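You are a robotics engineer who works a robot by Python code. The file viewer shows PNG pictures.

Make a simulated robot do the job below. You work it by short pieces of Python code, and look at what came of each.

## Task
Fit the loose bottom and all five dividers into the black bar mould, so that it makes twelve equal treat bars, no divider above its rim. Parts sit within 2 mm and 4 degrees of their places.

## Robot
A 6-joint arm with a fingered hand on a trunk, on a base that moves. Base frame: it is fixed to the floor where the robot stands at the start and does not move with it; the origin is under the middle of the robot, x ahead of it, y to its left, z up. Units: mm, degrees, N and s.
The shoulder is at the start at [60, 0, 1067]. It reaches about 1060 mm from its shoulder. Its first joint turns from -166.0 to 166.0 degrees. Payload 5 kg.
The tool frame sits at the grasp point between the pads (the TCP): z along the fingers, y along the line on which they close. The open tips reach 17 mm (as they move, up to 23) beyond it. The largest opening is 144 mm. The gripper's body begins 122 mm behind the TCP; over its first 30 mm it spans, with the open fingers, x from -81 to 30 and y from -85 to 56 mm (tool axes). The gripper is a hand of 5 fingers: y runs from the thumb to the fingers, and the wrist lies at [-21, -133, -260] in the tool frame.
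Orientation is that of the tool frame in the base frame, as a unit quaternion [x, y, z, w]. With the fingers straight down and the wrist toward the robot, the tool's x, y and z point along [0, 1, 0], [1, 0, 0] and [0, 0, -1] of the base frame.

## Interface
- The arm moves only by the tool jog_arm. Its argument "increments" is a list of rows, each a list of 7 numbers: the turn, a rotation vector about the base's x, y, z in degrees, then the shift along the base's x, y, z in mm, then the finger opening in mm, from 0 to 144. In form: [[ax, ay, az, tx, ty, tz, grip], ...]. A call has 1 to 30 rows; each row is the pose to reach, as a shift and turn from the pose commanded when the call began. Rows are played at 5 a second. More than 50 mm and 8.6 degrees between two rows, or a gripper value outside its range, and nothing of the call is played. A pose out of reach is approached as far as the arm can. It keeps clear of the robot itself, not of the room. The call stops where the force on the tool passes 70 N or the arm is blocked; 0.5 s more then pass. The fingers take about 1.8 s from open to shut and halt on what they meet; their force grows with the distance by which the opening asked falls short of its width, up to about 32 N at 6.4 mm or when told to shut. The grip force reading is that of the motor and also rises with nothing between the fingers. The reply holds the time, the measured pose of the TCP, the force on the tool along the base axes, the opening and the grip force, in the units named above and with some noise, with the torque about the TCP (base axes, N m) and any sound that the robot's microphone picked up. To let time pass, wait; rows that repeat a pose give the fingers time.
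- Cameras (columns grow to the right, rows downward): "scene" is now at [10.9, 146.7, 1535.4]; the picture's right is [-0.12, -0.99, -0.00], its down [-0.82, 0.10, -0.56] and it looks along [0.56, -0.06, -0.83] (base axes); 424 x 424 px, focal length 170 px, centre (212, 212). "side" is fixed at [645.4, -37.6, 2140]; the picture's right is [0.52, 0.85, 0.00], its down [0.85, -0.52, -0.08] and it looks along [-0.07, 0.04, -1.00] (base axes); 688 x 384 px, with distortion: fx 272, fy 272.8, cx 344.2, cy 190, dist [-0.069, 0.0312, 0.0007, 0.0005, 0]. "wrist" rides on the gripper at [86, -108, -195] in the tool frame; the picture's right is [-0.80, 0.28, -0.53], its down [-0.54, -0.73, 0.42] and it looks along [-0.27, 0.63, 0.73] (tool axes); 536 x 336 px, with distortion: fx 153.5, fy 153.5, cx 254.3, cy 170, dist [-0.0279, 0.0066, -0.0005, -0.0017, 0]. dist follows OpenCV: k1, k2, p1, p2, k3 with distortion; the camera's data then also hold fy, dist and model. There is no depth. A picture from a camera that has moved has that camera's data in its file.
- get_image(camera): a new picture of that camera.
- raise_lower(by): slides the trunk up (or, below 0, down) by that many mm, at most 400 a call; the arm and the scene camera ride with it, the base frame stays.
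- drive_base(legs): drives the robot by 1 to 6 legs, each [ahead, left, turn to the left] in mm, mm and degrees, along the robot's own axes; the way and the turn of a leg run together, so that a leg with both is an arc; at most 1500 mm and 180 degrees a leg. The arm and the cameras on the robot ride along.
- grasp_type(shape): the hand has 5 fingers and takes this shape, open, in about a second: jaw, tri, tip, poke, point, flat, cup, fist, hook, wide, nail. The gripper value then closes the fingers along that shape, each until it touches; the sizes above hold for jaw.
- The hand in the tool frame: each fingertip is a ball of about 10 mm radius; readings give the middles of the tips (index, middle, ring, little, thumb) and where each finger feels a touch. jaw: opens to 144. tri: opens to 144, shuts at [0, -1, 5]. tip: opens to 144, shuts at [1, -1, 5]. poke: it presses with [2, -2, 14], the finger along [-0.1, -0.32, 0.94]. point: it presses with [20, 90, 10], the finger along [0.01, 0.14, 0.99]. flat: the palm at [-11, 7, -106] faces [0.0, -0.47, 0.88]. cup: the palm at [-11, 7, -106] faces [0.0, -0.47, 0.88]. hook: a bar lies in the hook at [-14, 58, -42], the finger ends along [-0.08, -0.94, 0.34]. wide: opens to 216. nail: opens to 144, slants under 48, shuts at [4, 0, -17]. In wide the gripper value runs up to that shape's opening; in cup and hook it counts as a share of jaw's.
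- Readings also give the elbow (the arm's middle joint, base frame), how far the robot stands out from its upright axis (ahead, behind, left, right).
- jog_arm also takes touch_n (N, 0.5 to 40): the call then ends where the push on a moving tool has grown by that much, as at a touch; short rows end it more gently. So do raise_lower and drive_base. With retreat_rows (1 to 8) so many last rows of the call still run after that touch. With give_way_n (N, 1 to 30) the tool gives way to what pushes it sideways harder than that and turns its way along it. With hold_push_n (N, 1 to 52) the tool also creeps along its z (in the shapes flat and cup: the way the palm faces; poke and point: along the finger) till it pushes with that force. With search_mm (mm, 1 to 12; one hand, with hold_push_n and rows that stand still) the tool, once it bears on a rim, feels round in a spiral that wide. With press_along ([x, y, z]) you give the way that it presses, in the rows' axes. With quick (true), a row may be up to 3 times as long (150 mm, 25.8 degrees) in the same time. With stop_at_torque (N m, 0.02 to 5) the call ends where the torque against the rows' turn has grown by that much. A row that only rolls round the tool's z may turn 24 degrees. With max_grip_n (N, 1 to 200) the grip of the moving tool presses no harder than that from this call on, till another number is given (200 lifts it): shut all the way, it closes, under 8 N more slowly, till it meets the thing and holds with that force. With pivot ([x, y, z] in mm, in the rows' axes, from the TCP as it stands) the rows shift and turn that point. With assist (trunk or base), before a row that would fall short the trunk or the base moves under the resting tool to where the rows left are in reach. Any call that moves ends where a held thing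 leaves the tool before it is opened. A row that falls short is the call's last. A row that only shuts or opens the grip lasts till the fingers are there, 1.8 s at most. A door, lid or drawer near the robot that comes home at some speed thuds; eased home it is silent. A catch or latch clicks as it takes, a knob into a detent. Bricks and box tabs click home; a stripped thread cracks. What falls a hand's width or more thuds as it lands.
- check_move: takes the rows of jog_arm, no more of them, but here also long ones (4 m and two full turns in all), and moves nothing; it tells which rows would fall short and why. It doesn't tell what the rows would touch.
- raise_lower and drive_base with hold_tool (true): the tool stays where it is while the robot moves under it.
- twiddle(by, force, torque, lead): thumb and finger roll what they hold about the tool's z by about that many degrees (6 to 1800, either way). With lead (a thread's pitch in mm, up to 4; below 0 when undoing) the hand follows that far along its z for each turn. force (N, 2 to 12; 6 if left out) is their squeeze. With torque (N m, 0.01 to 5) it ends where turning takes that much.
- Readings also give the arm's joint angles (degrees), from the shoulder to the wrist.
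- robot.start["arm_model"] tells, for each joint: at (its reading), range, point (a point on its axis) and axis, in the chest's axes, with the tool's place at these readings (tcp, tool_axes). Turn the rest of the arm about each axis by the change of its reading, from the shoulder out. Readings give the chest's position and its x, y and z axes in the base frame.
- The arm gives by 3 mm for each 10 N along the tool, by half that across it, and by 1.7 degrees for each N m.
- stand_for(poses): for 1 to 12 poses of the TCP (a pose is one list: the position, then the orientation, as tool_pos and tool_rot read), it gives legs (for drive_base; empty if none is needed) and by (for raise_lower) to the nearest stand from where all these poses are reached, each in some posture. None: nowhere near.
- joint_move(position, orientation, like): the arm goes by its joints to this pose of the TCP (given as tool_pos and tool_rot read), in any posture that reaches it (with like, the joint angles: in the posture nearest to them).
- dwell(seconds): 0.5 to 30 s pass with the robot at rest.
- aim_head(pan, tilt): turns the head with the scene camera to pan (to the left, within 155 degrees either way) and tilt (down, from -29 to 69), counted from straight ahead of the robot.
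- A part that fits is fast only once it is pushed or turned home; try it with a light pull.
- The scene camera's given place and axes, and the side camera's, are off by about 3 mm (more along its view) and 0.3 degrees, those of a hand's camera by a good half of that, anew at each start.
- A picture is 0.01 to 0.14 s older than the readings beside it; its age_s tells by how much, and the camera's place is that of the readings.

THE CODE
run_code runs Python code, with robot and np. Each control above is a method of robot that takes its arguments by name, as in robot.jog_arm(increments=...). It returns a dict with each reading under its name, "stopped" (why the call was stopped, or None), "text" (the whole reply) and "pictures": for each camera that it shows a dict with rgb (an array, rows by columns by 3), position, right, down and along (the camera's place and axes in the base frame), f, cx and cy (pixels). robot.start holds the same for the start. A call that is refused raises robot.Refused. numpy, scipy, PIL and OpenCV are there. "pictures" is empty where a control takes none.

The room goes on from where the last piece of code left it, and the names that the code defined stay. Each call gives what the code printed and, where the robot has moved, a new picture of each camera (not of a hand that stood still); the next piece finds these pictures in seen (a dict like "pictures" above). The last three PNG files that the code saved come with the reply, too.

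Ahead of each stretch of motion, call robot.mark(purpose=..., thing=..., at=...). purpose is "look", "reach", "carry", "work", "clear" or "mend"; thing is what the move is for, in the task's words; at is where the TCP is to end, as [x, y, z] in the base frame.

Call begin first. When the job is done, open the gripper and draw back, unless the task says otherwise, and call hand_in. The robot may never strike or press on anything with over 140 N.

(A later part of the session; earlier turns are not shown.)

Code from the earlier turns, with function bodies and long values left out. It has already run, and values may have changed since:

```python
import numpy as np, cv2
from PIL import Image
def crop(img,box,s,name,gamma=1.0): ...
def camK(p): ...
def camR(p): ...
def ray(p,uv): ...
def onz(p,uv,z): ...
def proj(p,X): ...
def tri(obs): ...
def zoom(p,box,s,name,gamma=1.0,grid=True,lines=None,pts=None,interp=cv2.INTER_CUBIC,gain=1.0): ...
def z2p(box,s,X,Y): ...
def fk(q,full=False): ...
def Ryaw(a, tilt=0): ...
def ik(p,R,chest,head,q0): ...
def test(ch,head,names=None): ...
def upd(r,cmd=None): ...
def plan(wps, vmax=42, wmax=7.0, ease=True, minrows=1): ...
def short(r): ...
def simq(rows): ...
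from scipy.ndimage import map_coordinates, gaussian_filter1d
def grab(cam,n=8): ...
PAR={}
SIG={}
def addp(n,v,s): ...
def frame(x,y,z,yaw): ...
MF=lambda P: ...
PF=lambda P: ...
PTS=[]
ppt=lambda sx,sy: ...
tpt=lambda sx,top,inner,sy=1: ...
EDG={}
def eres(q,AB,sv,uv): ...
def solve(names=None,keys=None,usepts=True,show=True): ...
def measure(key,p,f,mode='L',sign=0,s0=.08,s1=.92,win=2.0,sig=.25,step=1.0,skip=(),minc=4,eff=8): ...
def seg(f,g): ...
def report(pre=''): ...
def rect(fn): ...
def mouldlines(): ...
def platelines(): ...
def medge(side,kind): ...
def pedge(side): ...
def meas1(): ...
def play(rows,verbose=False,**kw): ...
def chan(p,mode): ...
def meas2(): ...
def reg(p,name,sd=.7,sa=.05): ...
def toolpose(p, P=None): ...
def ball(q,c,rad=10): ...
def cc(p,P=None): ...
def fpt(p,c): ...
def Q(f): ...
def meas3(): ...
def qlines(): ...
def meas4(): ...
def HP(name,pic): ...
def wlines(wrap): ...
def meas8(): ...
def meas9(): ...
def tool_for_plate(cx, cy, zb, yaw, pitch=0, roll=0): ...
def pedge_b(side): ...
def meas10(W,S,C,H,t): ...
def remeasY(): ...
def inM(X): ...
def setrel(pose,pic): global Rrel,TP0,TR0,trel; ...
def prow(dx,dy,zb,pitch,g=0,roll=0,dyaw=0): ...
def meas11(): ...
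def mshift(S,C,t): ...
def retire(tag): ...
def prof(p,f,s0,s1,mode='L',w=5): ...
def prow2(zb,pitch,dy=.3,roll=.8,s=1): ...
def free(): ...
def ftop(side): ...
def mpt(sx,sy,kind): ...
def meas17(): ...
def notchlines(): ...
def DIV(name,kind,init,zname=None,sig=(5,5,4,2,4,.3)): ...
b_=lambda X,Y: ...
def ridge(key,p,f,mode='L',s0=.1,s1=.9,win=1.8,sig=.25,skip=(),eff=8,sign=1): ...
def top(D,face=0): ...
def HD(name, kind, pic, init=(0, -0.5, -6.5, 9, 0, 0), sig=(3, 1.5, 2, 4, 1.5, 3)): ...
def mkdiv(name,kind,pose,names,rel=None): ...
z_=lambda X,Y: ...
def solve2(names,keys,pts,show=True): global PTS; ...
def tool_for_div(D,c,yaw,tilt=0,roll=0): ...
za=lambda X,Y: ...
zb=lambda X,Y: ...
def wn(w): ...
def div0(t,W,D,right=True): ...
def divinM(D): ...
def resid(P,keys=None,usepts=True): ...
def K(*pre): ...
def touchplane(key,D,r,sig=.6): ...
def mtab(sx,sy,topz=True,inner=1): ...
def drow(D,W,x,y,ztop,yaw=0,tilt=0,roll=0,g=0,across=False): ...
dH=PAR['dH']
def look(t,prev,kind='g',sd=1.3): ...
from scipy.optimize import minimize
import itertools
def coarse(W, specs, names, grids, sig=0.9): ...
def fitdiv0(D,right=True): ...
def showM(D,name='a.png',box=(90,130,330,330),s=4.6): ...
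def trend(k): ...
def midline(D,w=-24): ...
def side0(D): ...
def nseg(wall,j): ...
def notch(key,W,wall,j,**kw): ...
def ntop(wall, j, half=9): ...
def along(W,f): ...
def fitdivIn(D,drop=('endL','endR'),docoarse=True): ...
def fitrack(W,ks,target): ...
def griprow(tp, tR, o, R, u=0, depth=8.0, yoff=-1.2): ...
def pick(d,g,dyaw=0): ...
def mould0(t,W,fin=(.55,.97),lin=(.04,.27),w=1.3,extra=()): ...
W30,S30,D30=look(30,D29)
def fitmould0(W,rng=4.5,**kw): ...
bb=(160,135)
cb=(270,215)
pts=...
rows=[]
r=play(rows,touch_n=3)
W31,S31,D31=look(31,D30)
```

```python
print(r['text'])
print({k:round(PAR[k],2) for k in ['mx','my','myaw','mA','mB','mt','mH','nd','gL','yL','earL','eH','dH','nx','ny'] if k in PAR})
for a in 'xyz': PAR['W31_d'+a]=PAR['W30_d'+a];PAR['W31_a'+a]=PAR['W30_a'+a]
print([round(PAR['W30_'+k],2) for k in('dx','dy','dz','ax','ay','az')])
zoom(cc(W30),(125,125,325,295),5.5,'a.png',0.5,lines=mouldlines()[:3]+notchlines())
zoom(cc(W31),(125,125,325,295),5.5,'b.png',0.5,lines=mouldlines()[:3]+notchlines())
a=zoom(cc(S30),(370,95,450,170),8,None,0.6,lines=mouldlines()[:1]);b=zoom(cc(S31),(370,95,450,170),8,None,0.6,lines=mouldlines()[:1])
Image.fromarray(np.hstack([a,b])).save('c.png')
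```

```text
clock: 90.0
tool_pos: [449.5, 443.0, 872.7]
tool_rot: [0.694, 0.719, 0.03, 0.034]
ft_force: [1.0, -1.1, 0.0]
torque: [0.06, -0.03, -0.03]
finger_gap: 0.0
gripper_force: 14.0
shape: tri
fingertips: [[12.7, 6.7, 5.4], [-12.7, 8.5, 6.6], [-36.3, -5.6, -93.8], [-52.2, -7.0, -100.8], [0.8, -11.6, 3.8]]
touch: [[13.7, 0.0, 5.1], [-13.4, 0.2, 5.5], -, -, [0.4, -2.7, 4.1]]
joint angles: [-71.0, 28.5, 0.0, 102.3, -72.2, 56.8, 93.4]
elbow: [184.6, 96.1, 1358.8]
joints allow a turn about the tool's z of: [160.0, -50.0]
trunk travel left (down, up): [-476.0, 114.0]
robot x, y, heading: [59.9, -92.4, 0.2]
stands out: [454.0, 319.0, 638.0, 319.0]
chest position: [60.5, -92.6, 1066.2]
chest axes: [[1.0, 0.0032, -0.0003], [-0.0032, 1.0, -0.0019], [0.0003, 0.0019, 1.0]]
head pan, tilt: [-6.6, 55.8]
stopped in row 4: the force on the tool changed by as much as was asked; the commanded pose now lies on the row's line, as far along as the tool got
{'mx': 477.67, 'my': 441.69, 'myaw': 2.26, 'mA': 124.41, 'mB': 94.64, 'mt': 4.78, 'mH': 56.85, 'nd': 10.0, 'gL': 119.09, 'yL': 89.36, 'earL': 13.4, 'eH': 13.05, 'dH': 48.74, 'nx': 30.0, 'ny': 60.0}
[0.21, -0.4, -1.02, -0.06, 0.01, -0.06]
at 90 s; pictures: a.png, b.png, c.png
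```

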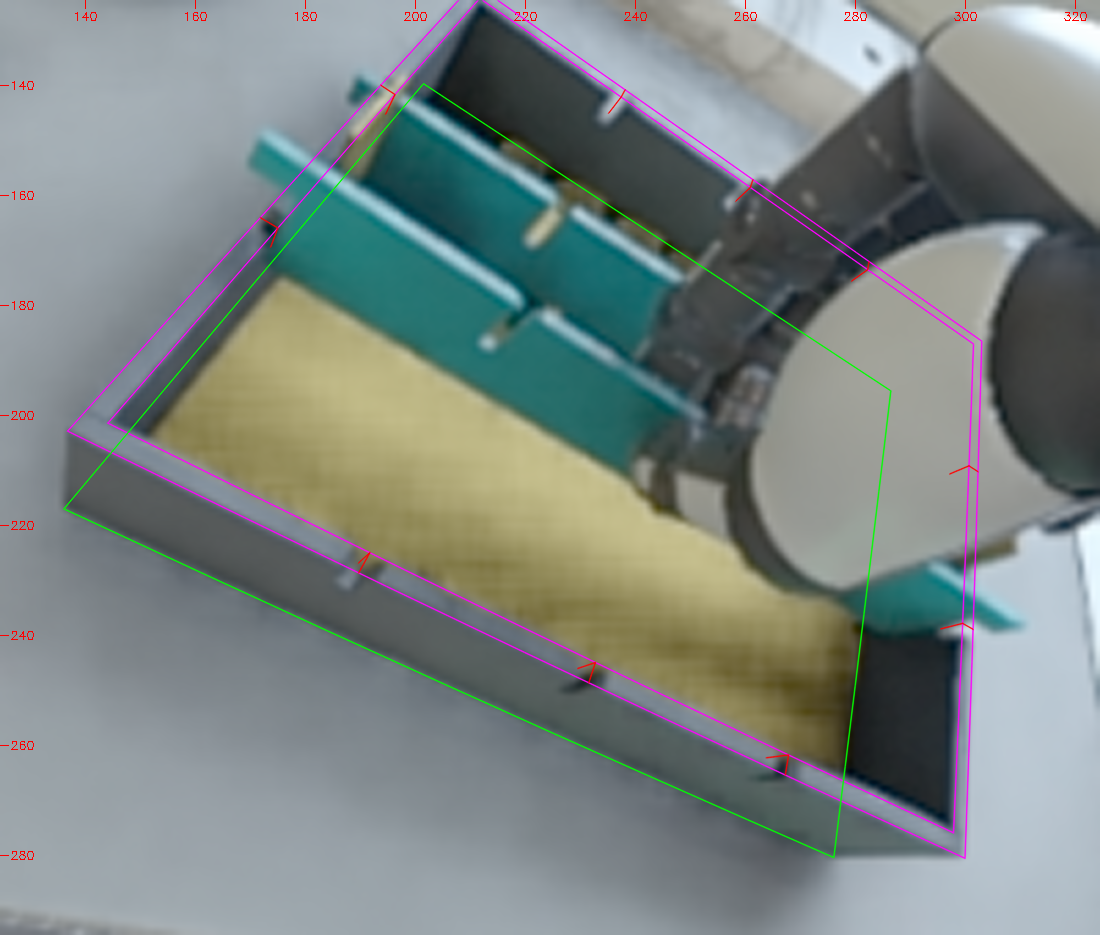

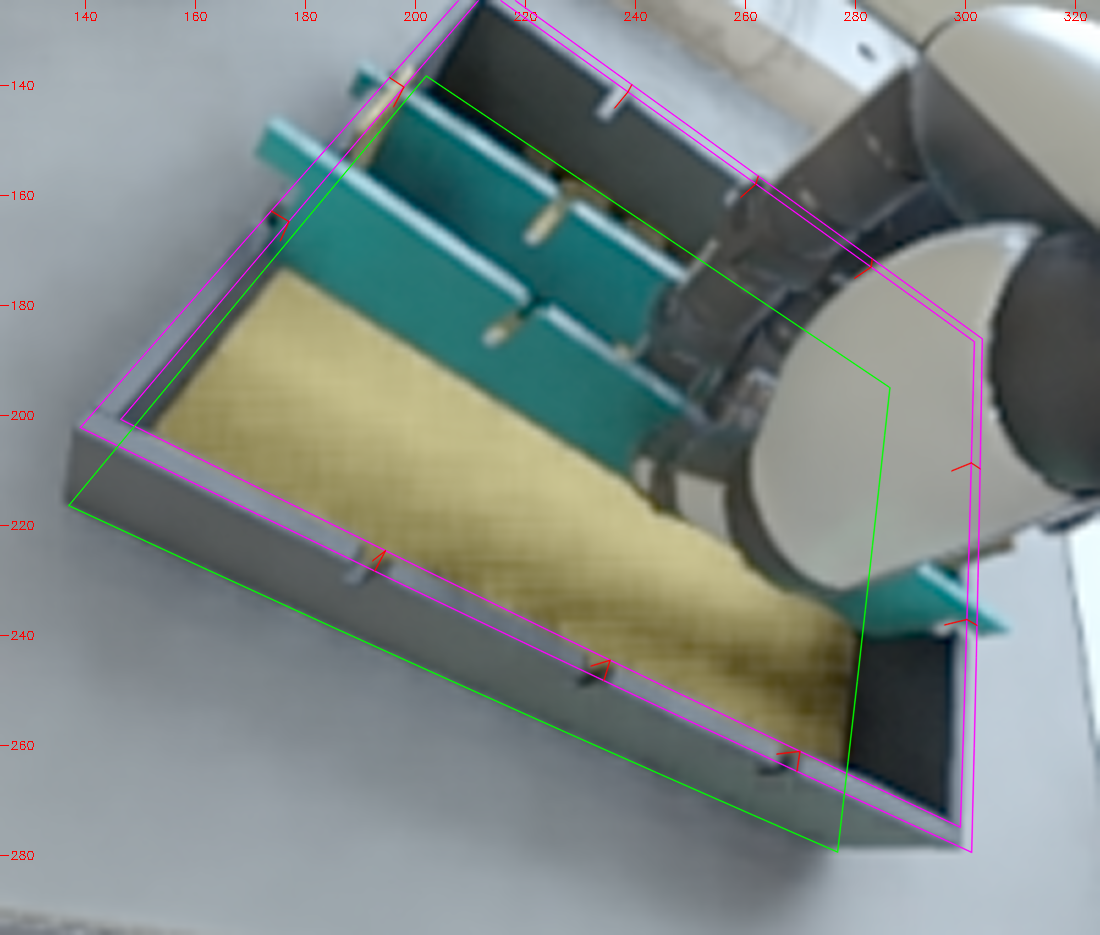

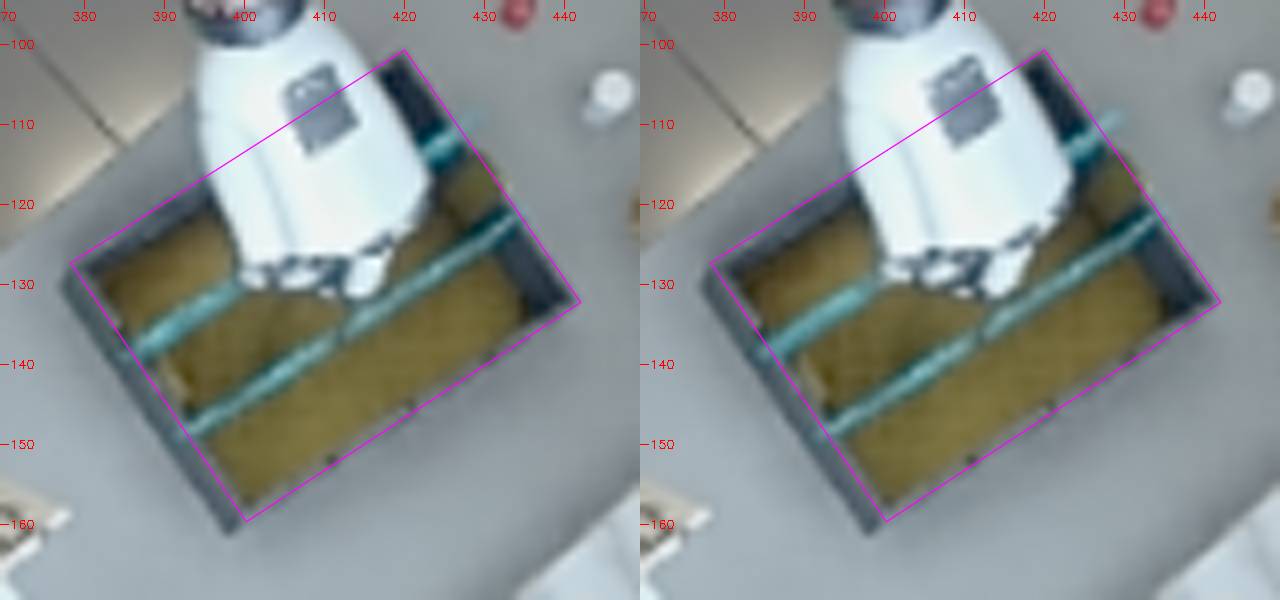

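```python
def flowpts(Wa,Wb,Xs,h=7,sig=.2):
    A=np.sqrt(Wa['f32']+5).mean(2).astype(np.float32);B=np.sqrt(Wb['f32']+5).mean(2).astype(np.float32);out=[]
    for X in Xs:
        X=np.array(X,float);ua=proj(cc(Wa),[X])[0];ub=proj(cc(Wb),[X])[0]
        g=np.mgrid[-h:h+1,-h:h+1].reshape(2,-1).astype(float)
        Ta=map_coordinates(A,[g[0]+ua[1],g[1]+ua[0]],order=3);Ta=(Ta-Ta.mean())/Ta.std()
        def c(d):
            T=map_coordinates(B,[g[0]+ub[1]+d[1],g[1]+ub[0]+d[0]],order=3);return -np.mean(Ta*(T-T.mean())/T.std())
        d0=min(itertools.product(range(-4,5),repeat=2),key=c);s=minimize(c,d0,method='Nelder-Mead',options=dict(initial_simplex=np.array(d0)+np.array([[0,0],[.5,0],[0,.5]]),xatol=.02))
        print(inM(X).round(0),s.x.round(2),round(-s.fun,3))
        if -s.fun>.9: out.append((Wb,(lambda X:lambda P:X)(X),ub+s.x,sig))
    return out
A_,B_,H_=PAR['mA'],PAR['mB'],PAR['mH']
Xs=MF(PAR)([[-B_+2,60,H_-4],[-B_+2,0,H_-4],[-B_+2,-60,H_-4],[-B_+2,A_-2,H_],[-B_+2,-A_+2,H_],[-B_,A_,0],[-B_,-A_,0],[B_-4,60,H_-6],[B_-5,A_-5,H_],[30,60,H_-12]])
fp=flowpts(W30,W31,Xs,h=5)
for k in K('W31m'): EDG.pop(k)
for a in 'xyz': SIG['W31_a'+a]=.3
SIG['W31_dz']=2
solve2(wn('W31'),[],fp)
print('tool W30',inM(toolpose(W30)[0]).round(1),'W31',inM(toolpose(W31)[0]).round(1))
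zoom(cc(W31),(125,125,325,295),5.5,'a.png',0.5,lines=mouldlines()[:3]+notchlines())
zoom(cc(W31),(160,135,215,185),16,'b.png',0.5)
zoom(cc(W31),(270,215,330,265),16,'c.png',0.5)
```

```text
[-93.  60.  53.] [-1.42 -0.18] 0.954
[-93.  -0.  53.] [-1.07 -0.52] 0.967
[-93. -60.  53.] [-1.46 -0.42] 0.972
[-93. 122.  57.] [-1.55 -0.17] 0.983
[ -93. -122.   57.] [-1.58 -0.44] 0.996
[-95. 124.   0.] [-0.76 -0.03] 0.995
[ -95. -124.    0.] [-0.84 -0.62] 0.993
[91. 60. 51.] [-1.03  0.04] 0.995
[ 90. 119.  57.] [-1.09  0.28] 0.997
[30. 60. 45.] [-1.2  0.1] 0.967
rms 0.67 W31_dx=0.23±0.47 W31_dy=-2.19±0.61 W31_dz=1.04±0.48 W31_ax=-0.04±0.10 W31_ay=0.09±0.15 W31_az=-0.19±0.08
tool W30 [-28.3   1.4  72. ] W31 [-29.6   2.   71.2]
at 90 s; pictures: a.png, b.png, c.png
```

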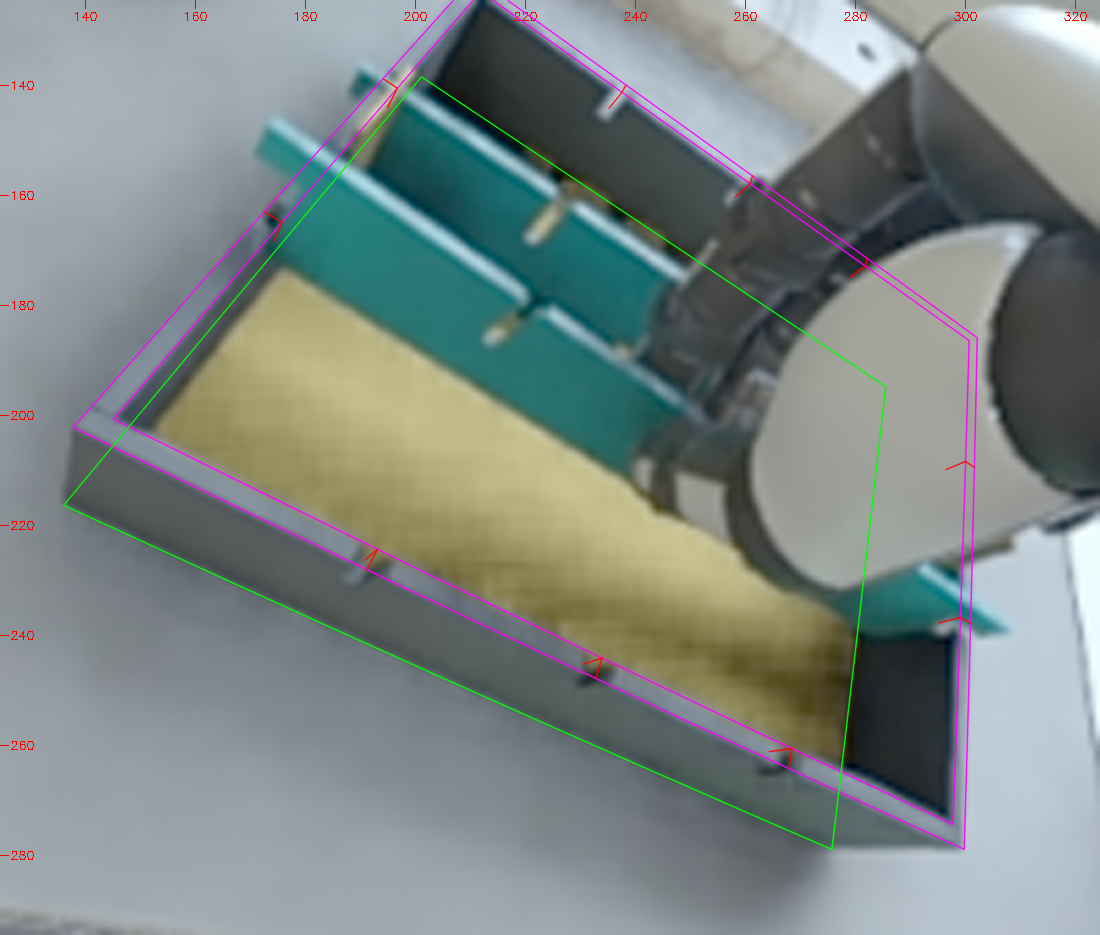

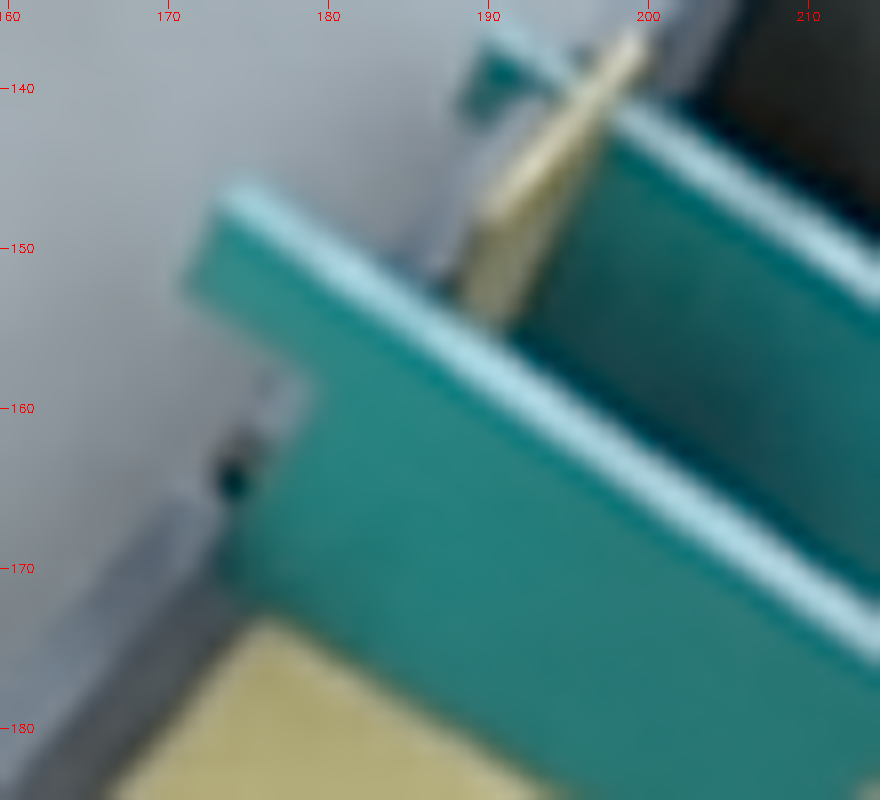

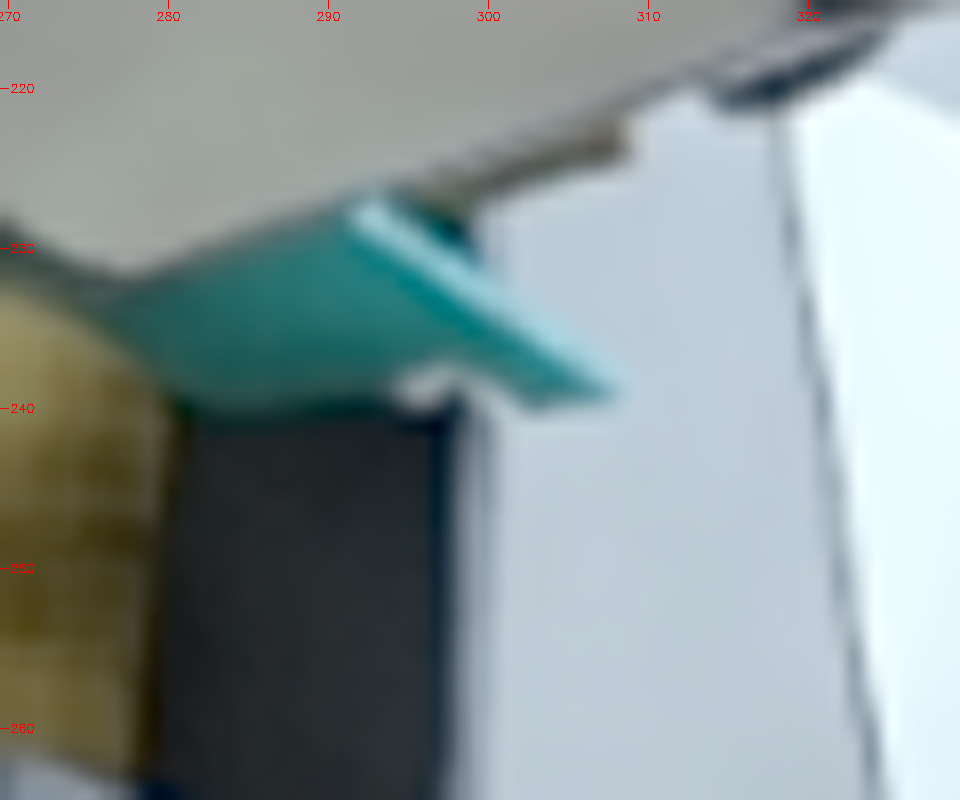

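```python
pts=[(W31,D31(1,'tip'),z2p(bb,16,222,200),.4),(W31,D31(1,'tipb'),z2p(bb,16,180,283),.4),(W31,D31(1,'inner'),z2p(bb,16,318,378),.4),
     (W31,D31(-1,'tip'),z2p(cb,16,625,398),.5),(W31,D31(-1,'tipb'),z2p(cb,16,530,412),.4),(W31,D31(-1,'inner'),z2p(cb,16,462,368),.4)]
for k in K('W31d'): EDG.pop(k,None)
touchplane('W31dtouch',D31,D31.r)
SIG['d31x']=4;SIG['d31b']=6
solve2(D31.names,['W31dtouch'],pts); divinM(D31)
for i in range(3):
    div0('W31d',W31,D31); EDG.pop('W31dendL',None)
    side0(D31)
    solve2(D31.names,K('W31d'),pts,show=i==2)
report('W31d');divinM(D31)
showM(D31)
zoom(cc(W31),(160,135,235,195),13,'b.png',0.5,lines=D31.lines()+notchlines()+[np.array([D31(1,'slot')(PAR),D31(1,'slotend')(PAR)])])
zoom(cc(W31),(270,215,330,265),16,'c.png',0.5,lines=D31.lines()+notchlines())
```

```text
rms 0.58 d31x=-4.51±0.45 d31y=0.02±0.49 d31z=-8.65±0.68 d31a=4.65±1.78 d31b=6.13±0.41 d31c=0.79±0.35
top mid [-30.4  -2.5  79.9] | L inner,bot [-31.3 117.3  79. ] [-30.9 121.   43.5] | R inner,bot [ -29.4 -119.6   54.7] [ -29.  -115.9   19.2] | yaw 0.39 tilt -0.65 roll 5.85
rms 0.72 d31x=-3.68±0.38 d31y=0.30±0.37 d31z=-8.10±0.58 d31a=6.16±0.29 d31b=4.58±0.38 d31c=-0.02±0.26
W31dtop:n64 m-0.10 s0.20 | W31dtopR:n7 m+0.12 s0.16 | W31dbot:n60 m+0.05 s0.07 | W31dearL:n6 m-0.00 s0.10 | W31dtipL:n4 m+0.11 s0.05 | W31dendR:n3 m+0.65 s0.08 | W31dearR:n4 m-0.09 s0.15 | W31dtipR:n4 m-0.70 s0.08 | W31dS:n13 m-0.19 s0.14 | 
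top mid [-30.1  -1.6  79.3] | L inner,bot [-29.3 118.1  75.2] [-29.9 120.8  39.7] | R inner,bot [ -31.3 -119.4   57.4] [ -31.9 -116.7   21.8] | yaw -0.43 tilt 0.94 roll 4.30
at 90 s; pictures: a.png, b.png, c.png
```

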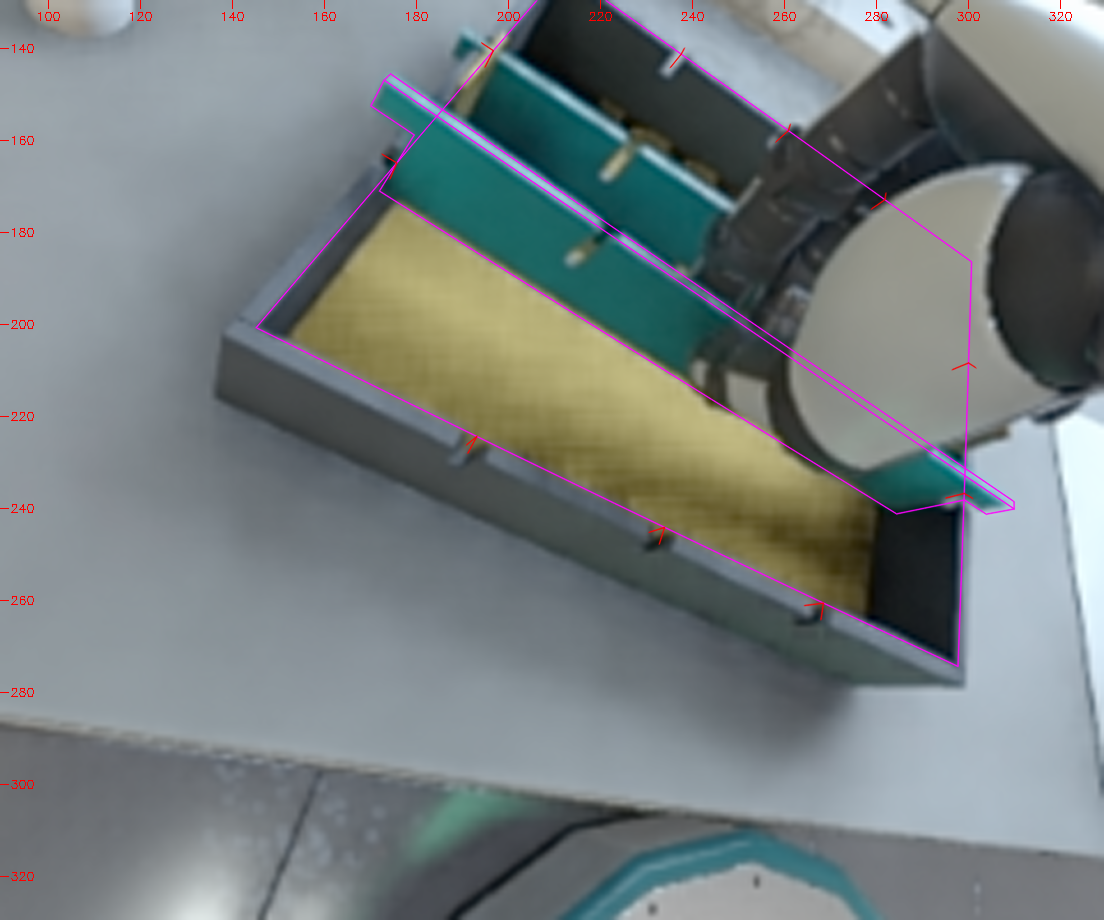

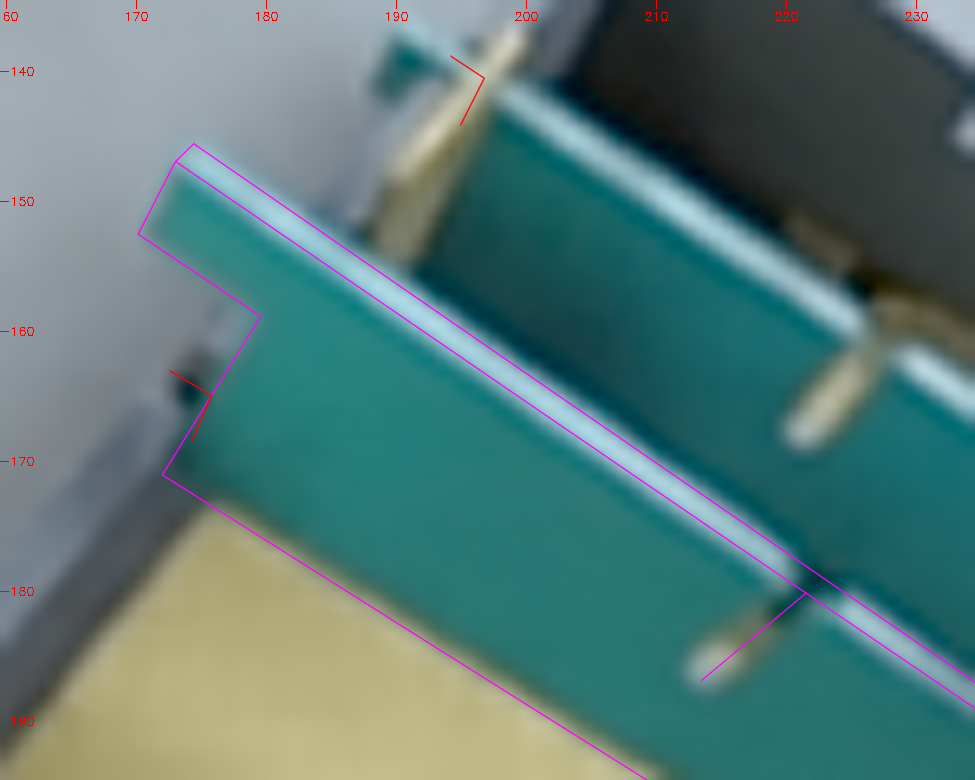

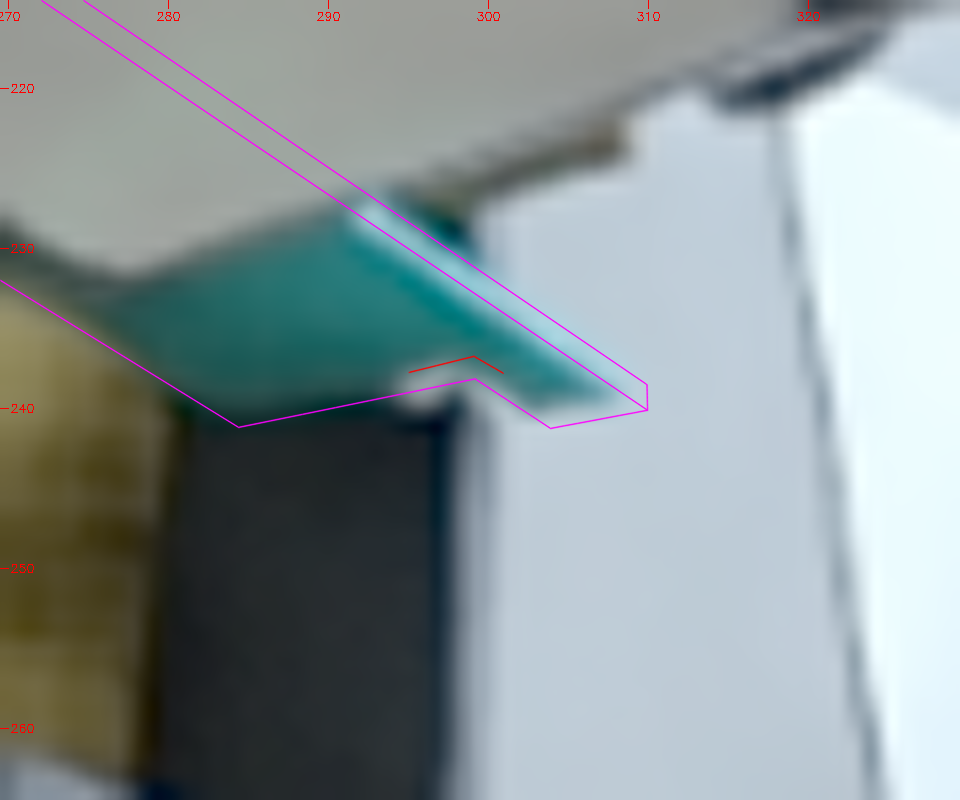

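```python
PAR.update(d31x=-4.4,d31y=0.1,d31z=-8.6,d31a=5.6,d31b=5.8,d31c=0.55); divinM(D31)
def drowL(D,W,x,yL,zL,roll,**kw):
    # by the lower corner at the +u end
    L=PAR[D.kind+'L'];s,c=np.sin(np.radians(roll)),np.cos(np.radians(roll))
    return drow(D,W,x,yL-L*c-dH*s,zL-L*s+dH*c,roll=roll,**kw)
robot.mark(purpose="mend",thing="second green divider",at=[450,441,881])
rows=[drowL(D31,W31,-30.2,120.6,44,4.6),drowL(D31,W31,-30.1,119.6,45,3.2),drowL(D31,W31,-30,118.4,45,2.6),drowL(D31,W31,-30,117.9,45,2.6),drowL(D31,W31,-30,117.9,45,2.6)]
print(np.round(rows,2))
r=play(rows,verbose=True)
W32,S32,D32=look(32,D31)
for a in 'xyz': SIG['W32_a'+a]=.3;SIG['W32_d'+a]=2.5
fp=flowpts(W30,W32,Xs,h=5); solve2(wn('W32'),[],fp)
print('tool',inM(toolpose(W32)[0]).round(1))
fitdivIn(D32)
showM(D32)
zoom(cc(W32),(160,135,215,185),16,'b.png',0.5,lines=D32.lines()+notchlines())
zoom(cc(W32),(270,215,330,265),16,'c.png',0.5,lines=D32.lines()+notchlines())
```

```text
top mid [-30.4  -2.3  79.8] | L inner,bot [-30.7 117.4  78.3] [-30.9 120.9  42.8] | R inner,bot [ -30.2 -119.6   55.3] [ -30.4 -116.2   19.8] | yaw 0.15 tilt 0.33 roll 5.53
[[-0.91 -0.36 -0.15  0.21  0.2   3.17  0.  ]
 [-2.31 -0.42 -0.14  0.32 -0.01  7.05  0.  ]
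 [-2.91 -0.45 -0.14  0.46 -0.86  8.28  0.  ]
 [-2.91 -0.45 -0.14  0.48 -1.35  8.28  0.  ]
 [-2.91 -0.45 -0.14  0.48 -1.35  8.28  0.  ]]
clock: 91.1
tool_pos: [449.5, 442.1, 880.0]
tool_rot: [0.693, 0.718, 0.01, 0.06]
ft_force: [0.7, 1.4, -0.6]
torque: [-0.02, 0.02, 0.03]
finger_gap: 0.0
gripper_force: 14.3
shape: tri
fingertips: [[12.7, 6.7, 5.4], [-12.7, 8.5, 6.6], [-36.3, -5.6, -93.8], [-52.2, -7.0, -100.8], [0.8, -11.6, 3.8]]
touch: [[13.2, -0.2, 5.7], [-12.1, -0.3, 6.3], -, -, [-0.2, -3.2, 4.2]]
joint angles: [-71.7, 29.7, 0.0, 99.0, -71.7, 62.1, 87.0]
elbow: [185.8, 106.1, 1355.9]
joints allow a turn about the tool's z of: [100.0, -50.0]
trunk travel left (down, up): [-476.0, 114.0]
robot x, y, heading: [59.9, -92.3, 0.2]
stands out: [454.0, 319.0, 651.0, 319.0]
chest position: [60.5, -92.4, 1066.2]
chest axes: [[1.0, 0.0032, -0.0003], [-0.0032, 1.0, -0.0021], [0.0003, 0.0021, 1.0]]
head pan, tilt: [-6.6, 55.8]
[-93.  60.  53.] [0.16 0.7 ] 0.797
[-93.  -0.  53.] [1.21 0.22] 0.962
[-93. -60.  53.] [0.66 0.11] 0.945
[-93. 122.  57.] [0.28 0.28] 0.898
[ -93. -122.   57.] [ 0.75 -0.01] 0.993
[-95. 124.   0.] [1.56 0.88] 0.99
[ -95. -124.    0.] [0.81 0.17] 0.997
[91. 60. 51.] [0.32 0.25] 0.974
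[ 90. 119.  57.] [0.19 0.52] 0.995
[30. 60. 45.] [0.43 0.24] 0.949
rms 0.71 W32_dx=0.17±0.67 W32_dy=-0.89±0.74 W32_dz=1.38±0.65 W32_ax=0.06±0.13 W32_ay=0.02±0.18 W32_az=-0.21±0.08
tool [-29.3   2.2  80. ]
  few W32dearL
  few W32dendL
rms 0.29 d32x=-3.82±0.40 d32y=-0.00±0.36 d32z=-8.51±0.58 d32a=5.79±0.28 d32b=4.12±0.38 d32c=0.77±0.25
W32dtop:n64 m-0.00 s0.07 | W32dtopR:n8 m+0.11 s0.17 | W32dbot:n60 m-0.00 s0.08 | W32dtipL:n4 m+0.04 s0.05 | W32dearR:n4 m+0.29 s0.11 | W32dtipR:n4 m-0.23 s0.17 | W32dearL:n6 m+0.07 s0.10 | W32dS:n12 m-0.05 s0.11 | 
top mid [-30.1  -1.   88.8] | L inner,bot [-30.7 118.1  75.7] [-30.9 118.1  40. ] | R inner,bot [ -29.7 -120.    75.7] [ -29.9 -120.1   40. ] | yaw 0.23 tilt 0.28 roll -0.01
at 91 s; pictures: scene, wrist, side, a.png, b.png, c.png
```

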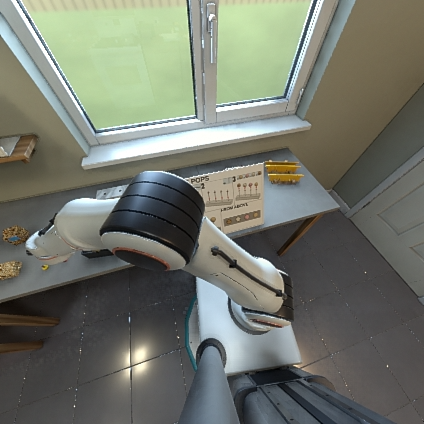

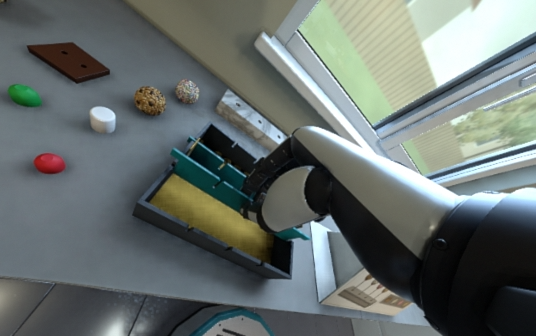

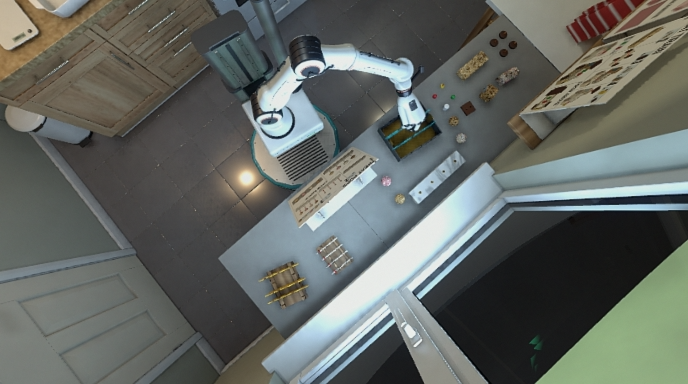

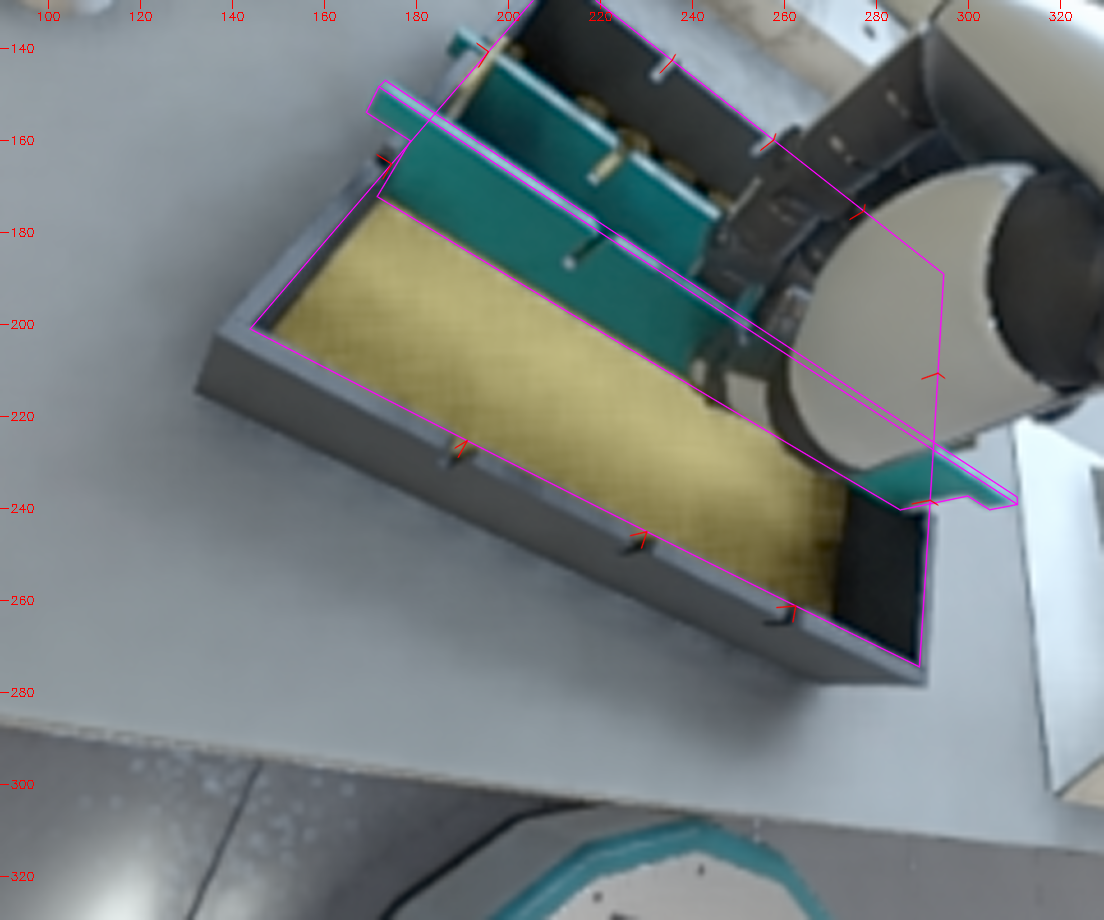

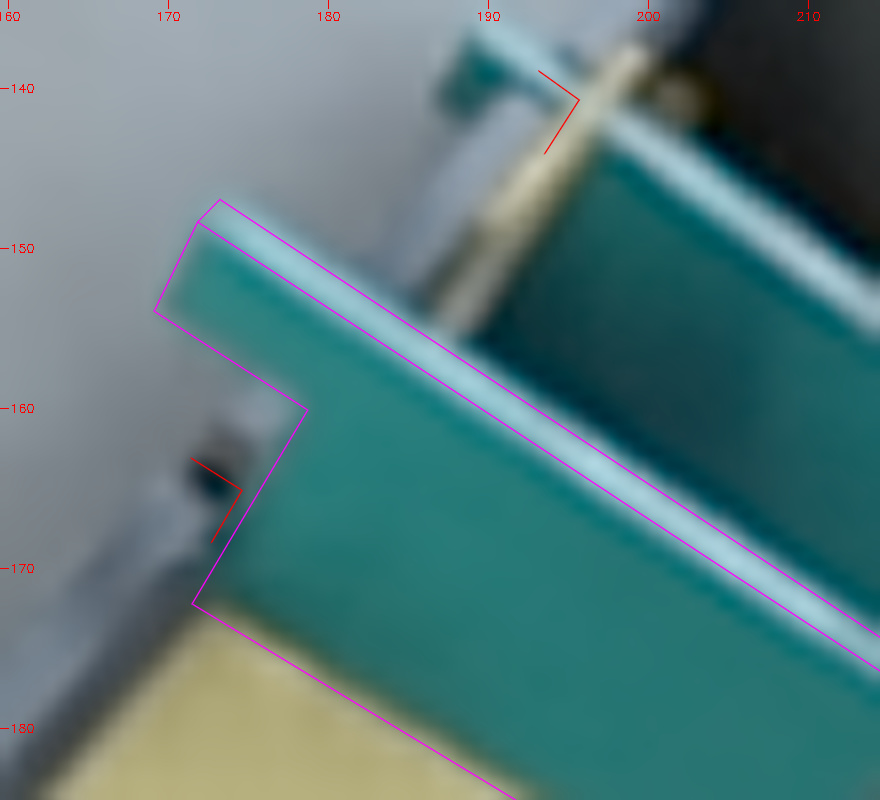

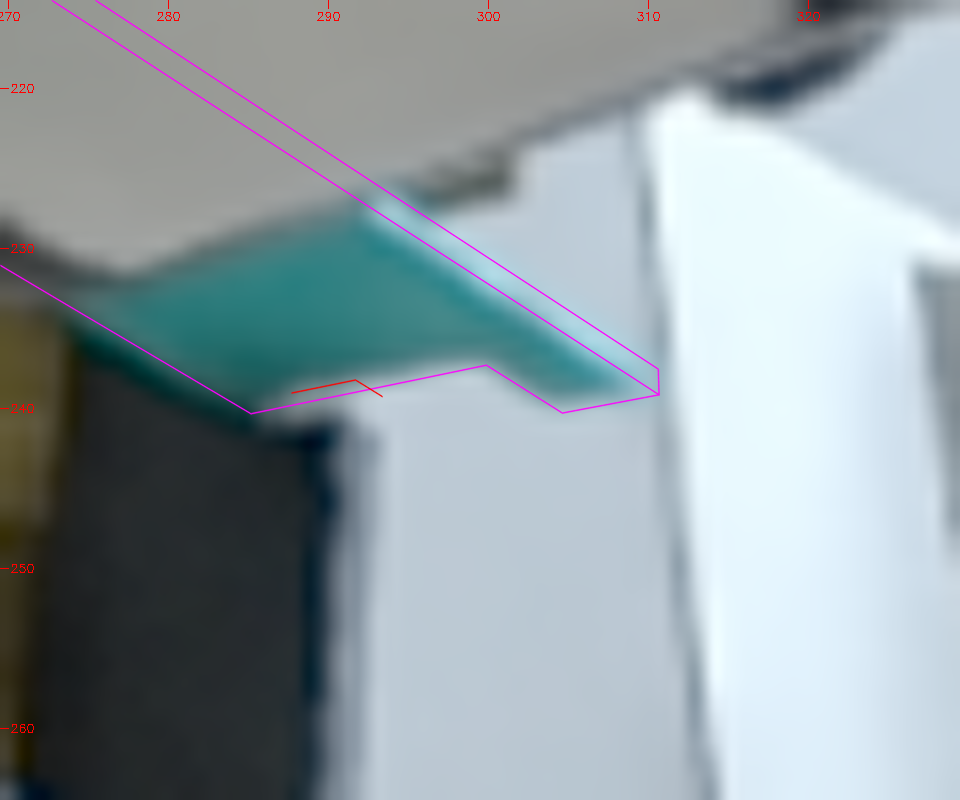

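```python
robot.mark(purpose="carry",thing="second green divider",at=[449.6,442.5,849])
rows=[[0,0,0,.1,dy,dz,0] for dy,dz in[(.1,-2),(.15,-5),(.2,-9),(.3,-13),(.4,-16),(.4,-16),(.4,-16)]]
r=play(rows,verbose=True,touch_n=3)
def lookfit(t,prev,Wref=None,Xs_=None):
    W,S,D=look(t,prev,prev.kind)
    for a in 'xyz': SIG[f'W{t}_a'+a]=.3;SIG[f'W{t}_d'+a]=2.5
    fp=flowpts(Wref or prev.pic,W,Xs if Xs_ is None else Xs_,h=5); solve2(wn(f'W{t}'),[],fp)
    print('tool',inM(toolpose(W)[0]).round(1))
    return W,S,D
W33,S33,D33=lookfit(33,D32,W30)
fitdivIn(D33)
showM(D33)
zoom(cc(W33),(160,135,215,185),16,'b.png',0.5,lines=D33.lines()+notchlines())
zoom(cc(W33),(270,215,330,265),16,'c.png',0.5,lines=D33.lines()+notchlines())
```

```text
clock: 92.4
tool_pos: [450.0, 442.2, 877.8]
tool_rot: [0.693, 0.718, 0.01, 0.06]
ft_force: [0.2, 0.6, 0.2]
torque: [-0.01, 0.04, -0.05]
finger_gap: 0.0
gripper_force: 14.0
shape: tri
fingertips: [[12.7, 6.7, 5.4], [-12.7, 8.5, 6.6], [-36.3, -5.6, -93.8], [-52.2, -7.0, -100.8], [0.8, -11.6, 3.8]]
touch: [[12.8, -0.7, 5.5], [-13.2, 0.4, 5.8], -, -, [-0.4, -3.0, 4.4]]
joint angles: [-71.7, 29.9, 0.0, 99.0, -71.8, 61.9, 87.4]
elbow: [187.0, 105.9, 1354.1]
joints allow a turn about the tool's z of: [100.0, -50.0]
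trunk travel left (down, up): [-476.0, 114.0]
robot x, y, heading: [59.9, -92.4, 0.2]
stands out: [454.0, 319.0, 651.0, 319.0]
chest position: [60.5, -92.4, 1066.2]
chest axes: [[1.0, 0.0031, -0.0003], [-0.0031, 1.0, -0.0021], [0.0003, 0.0021, 1.0]]
head pan, tilt: [-6.6, 55.8]
stopped in row 4: the force on the tool changed by as much as was asked; the commanded pose now lies on the row's line, as far along as the tool got
[-93.  60.  53.] [0.11 0.15] 0.861
[-93.  -0.  53.] [ 1.12 -0.03] 0.963
[-93. -60.  53.] [ 0.94 -0.07] 0.951
[-93. 122.  57.] [-0.39 -0.27] 0.916
[ -93. -122.   57.] [1.13 0.  ] 0.993
[-95. 124.   0.] [1.08 0.47] 0.989
[ -95. -124.    0.] [ 1.8  -0.03] 0.992
[91. 60. 51.] [ 0.45 -0.41] 0.98
[ 90. 119.  57.] [ 0.17 -0.18] 0.991
[30. 60. 45.] [ 0.57 -0.29] 0.96
rms 1.21 W33_dx=0.67±0.62 W33_dy=-2.45±0.95 W33_dz=0.74±0.72 W33_ax=-0.01±0.11 W33_ay=0.41±0.23 W33_az=-0.38±0.11
tool [-28.9   1.5  77. ]
  few W33dendL
  few W33dendL
  few W33dendL
rms 0.37 d33x=-3.28±0.42 d33y=0.06±0.36 d33z=-8.44±0.59 d33a=5.72±0.29 d33b=3.34±0.40 d33c=0.18±0.26
W33dtop:n64 m-0.00 s0.08 | W33dtopR:n8 m+0.10 s0.15 | W33dbot:n60 m+0.02 s0.08 | W33dearL:n6 m-0.01 s0.12 | W33dtipL:n4 m+0.11 s0.06 | W33dearR:n4 m+0.22 s0.07 | W33dtipR:n4 m-0.45 s0.11 | W33dS:n12 m-0.13 s0.18 | 
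top mid [-29.7  -1.2  85.6] | L inner,bot [-29.2 117.8  71.6] [-29.4 117.5  35.9] | R inner,bot [ -30.2 -120.4   73.4] [ -30.3 -120.6   37.7] | yaw -0.23 tilt 0.23 roll -0.44
at 92 s; pictures: scene, wrist, side, a.png, b.png, c.png
```

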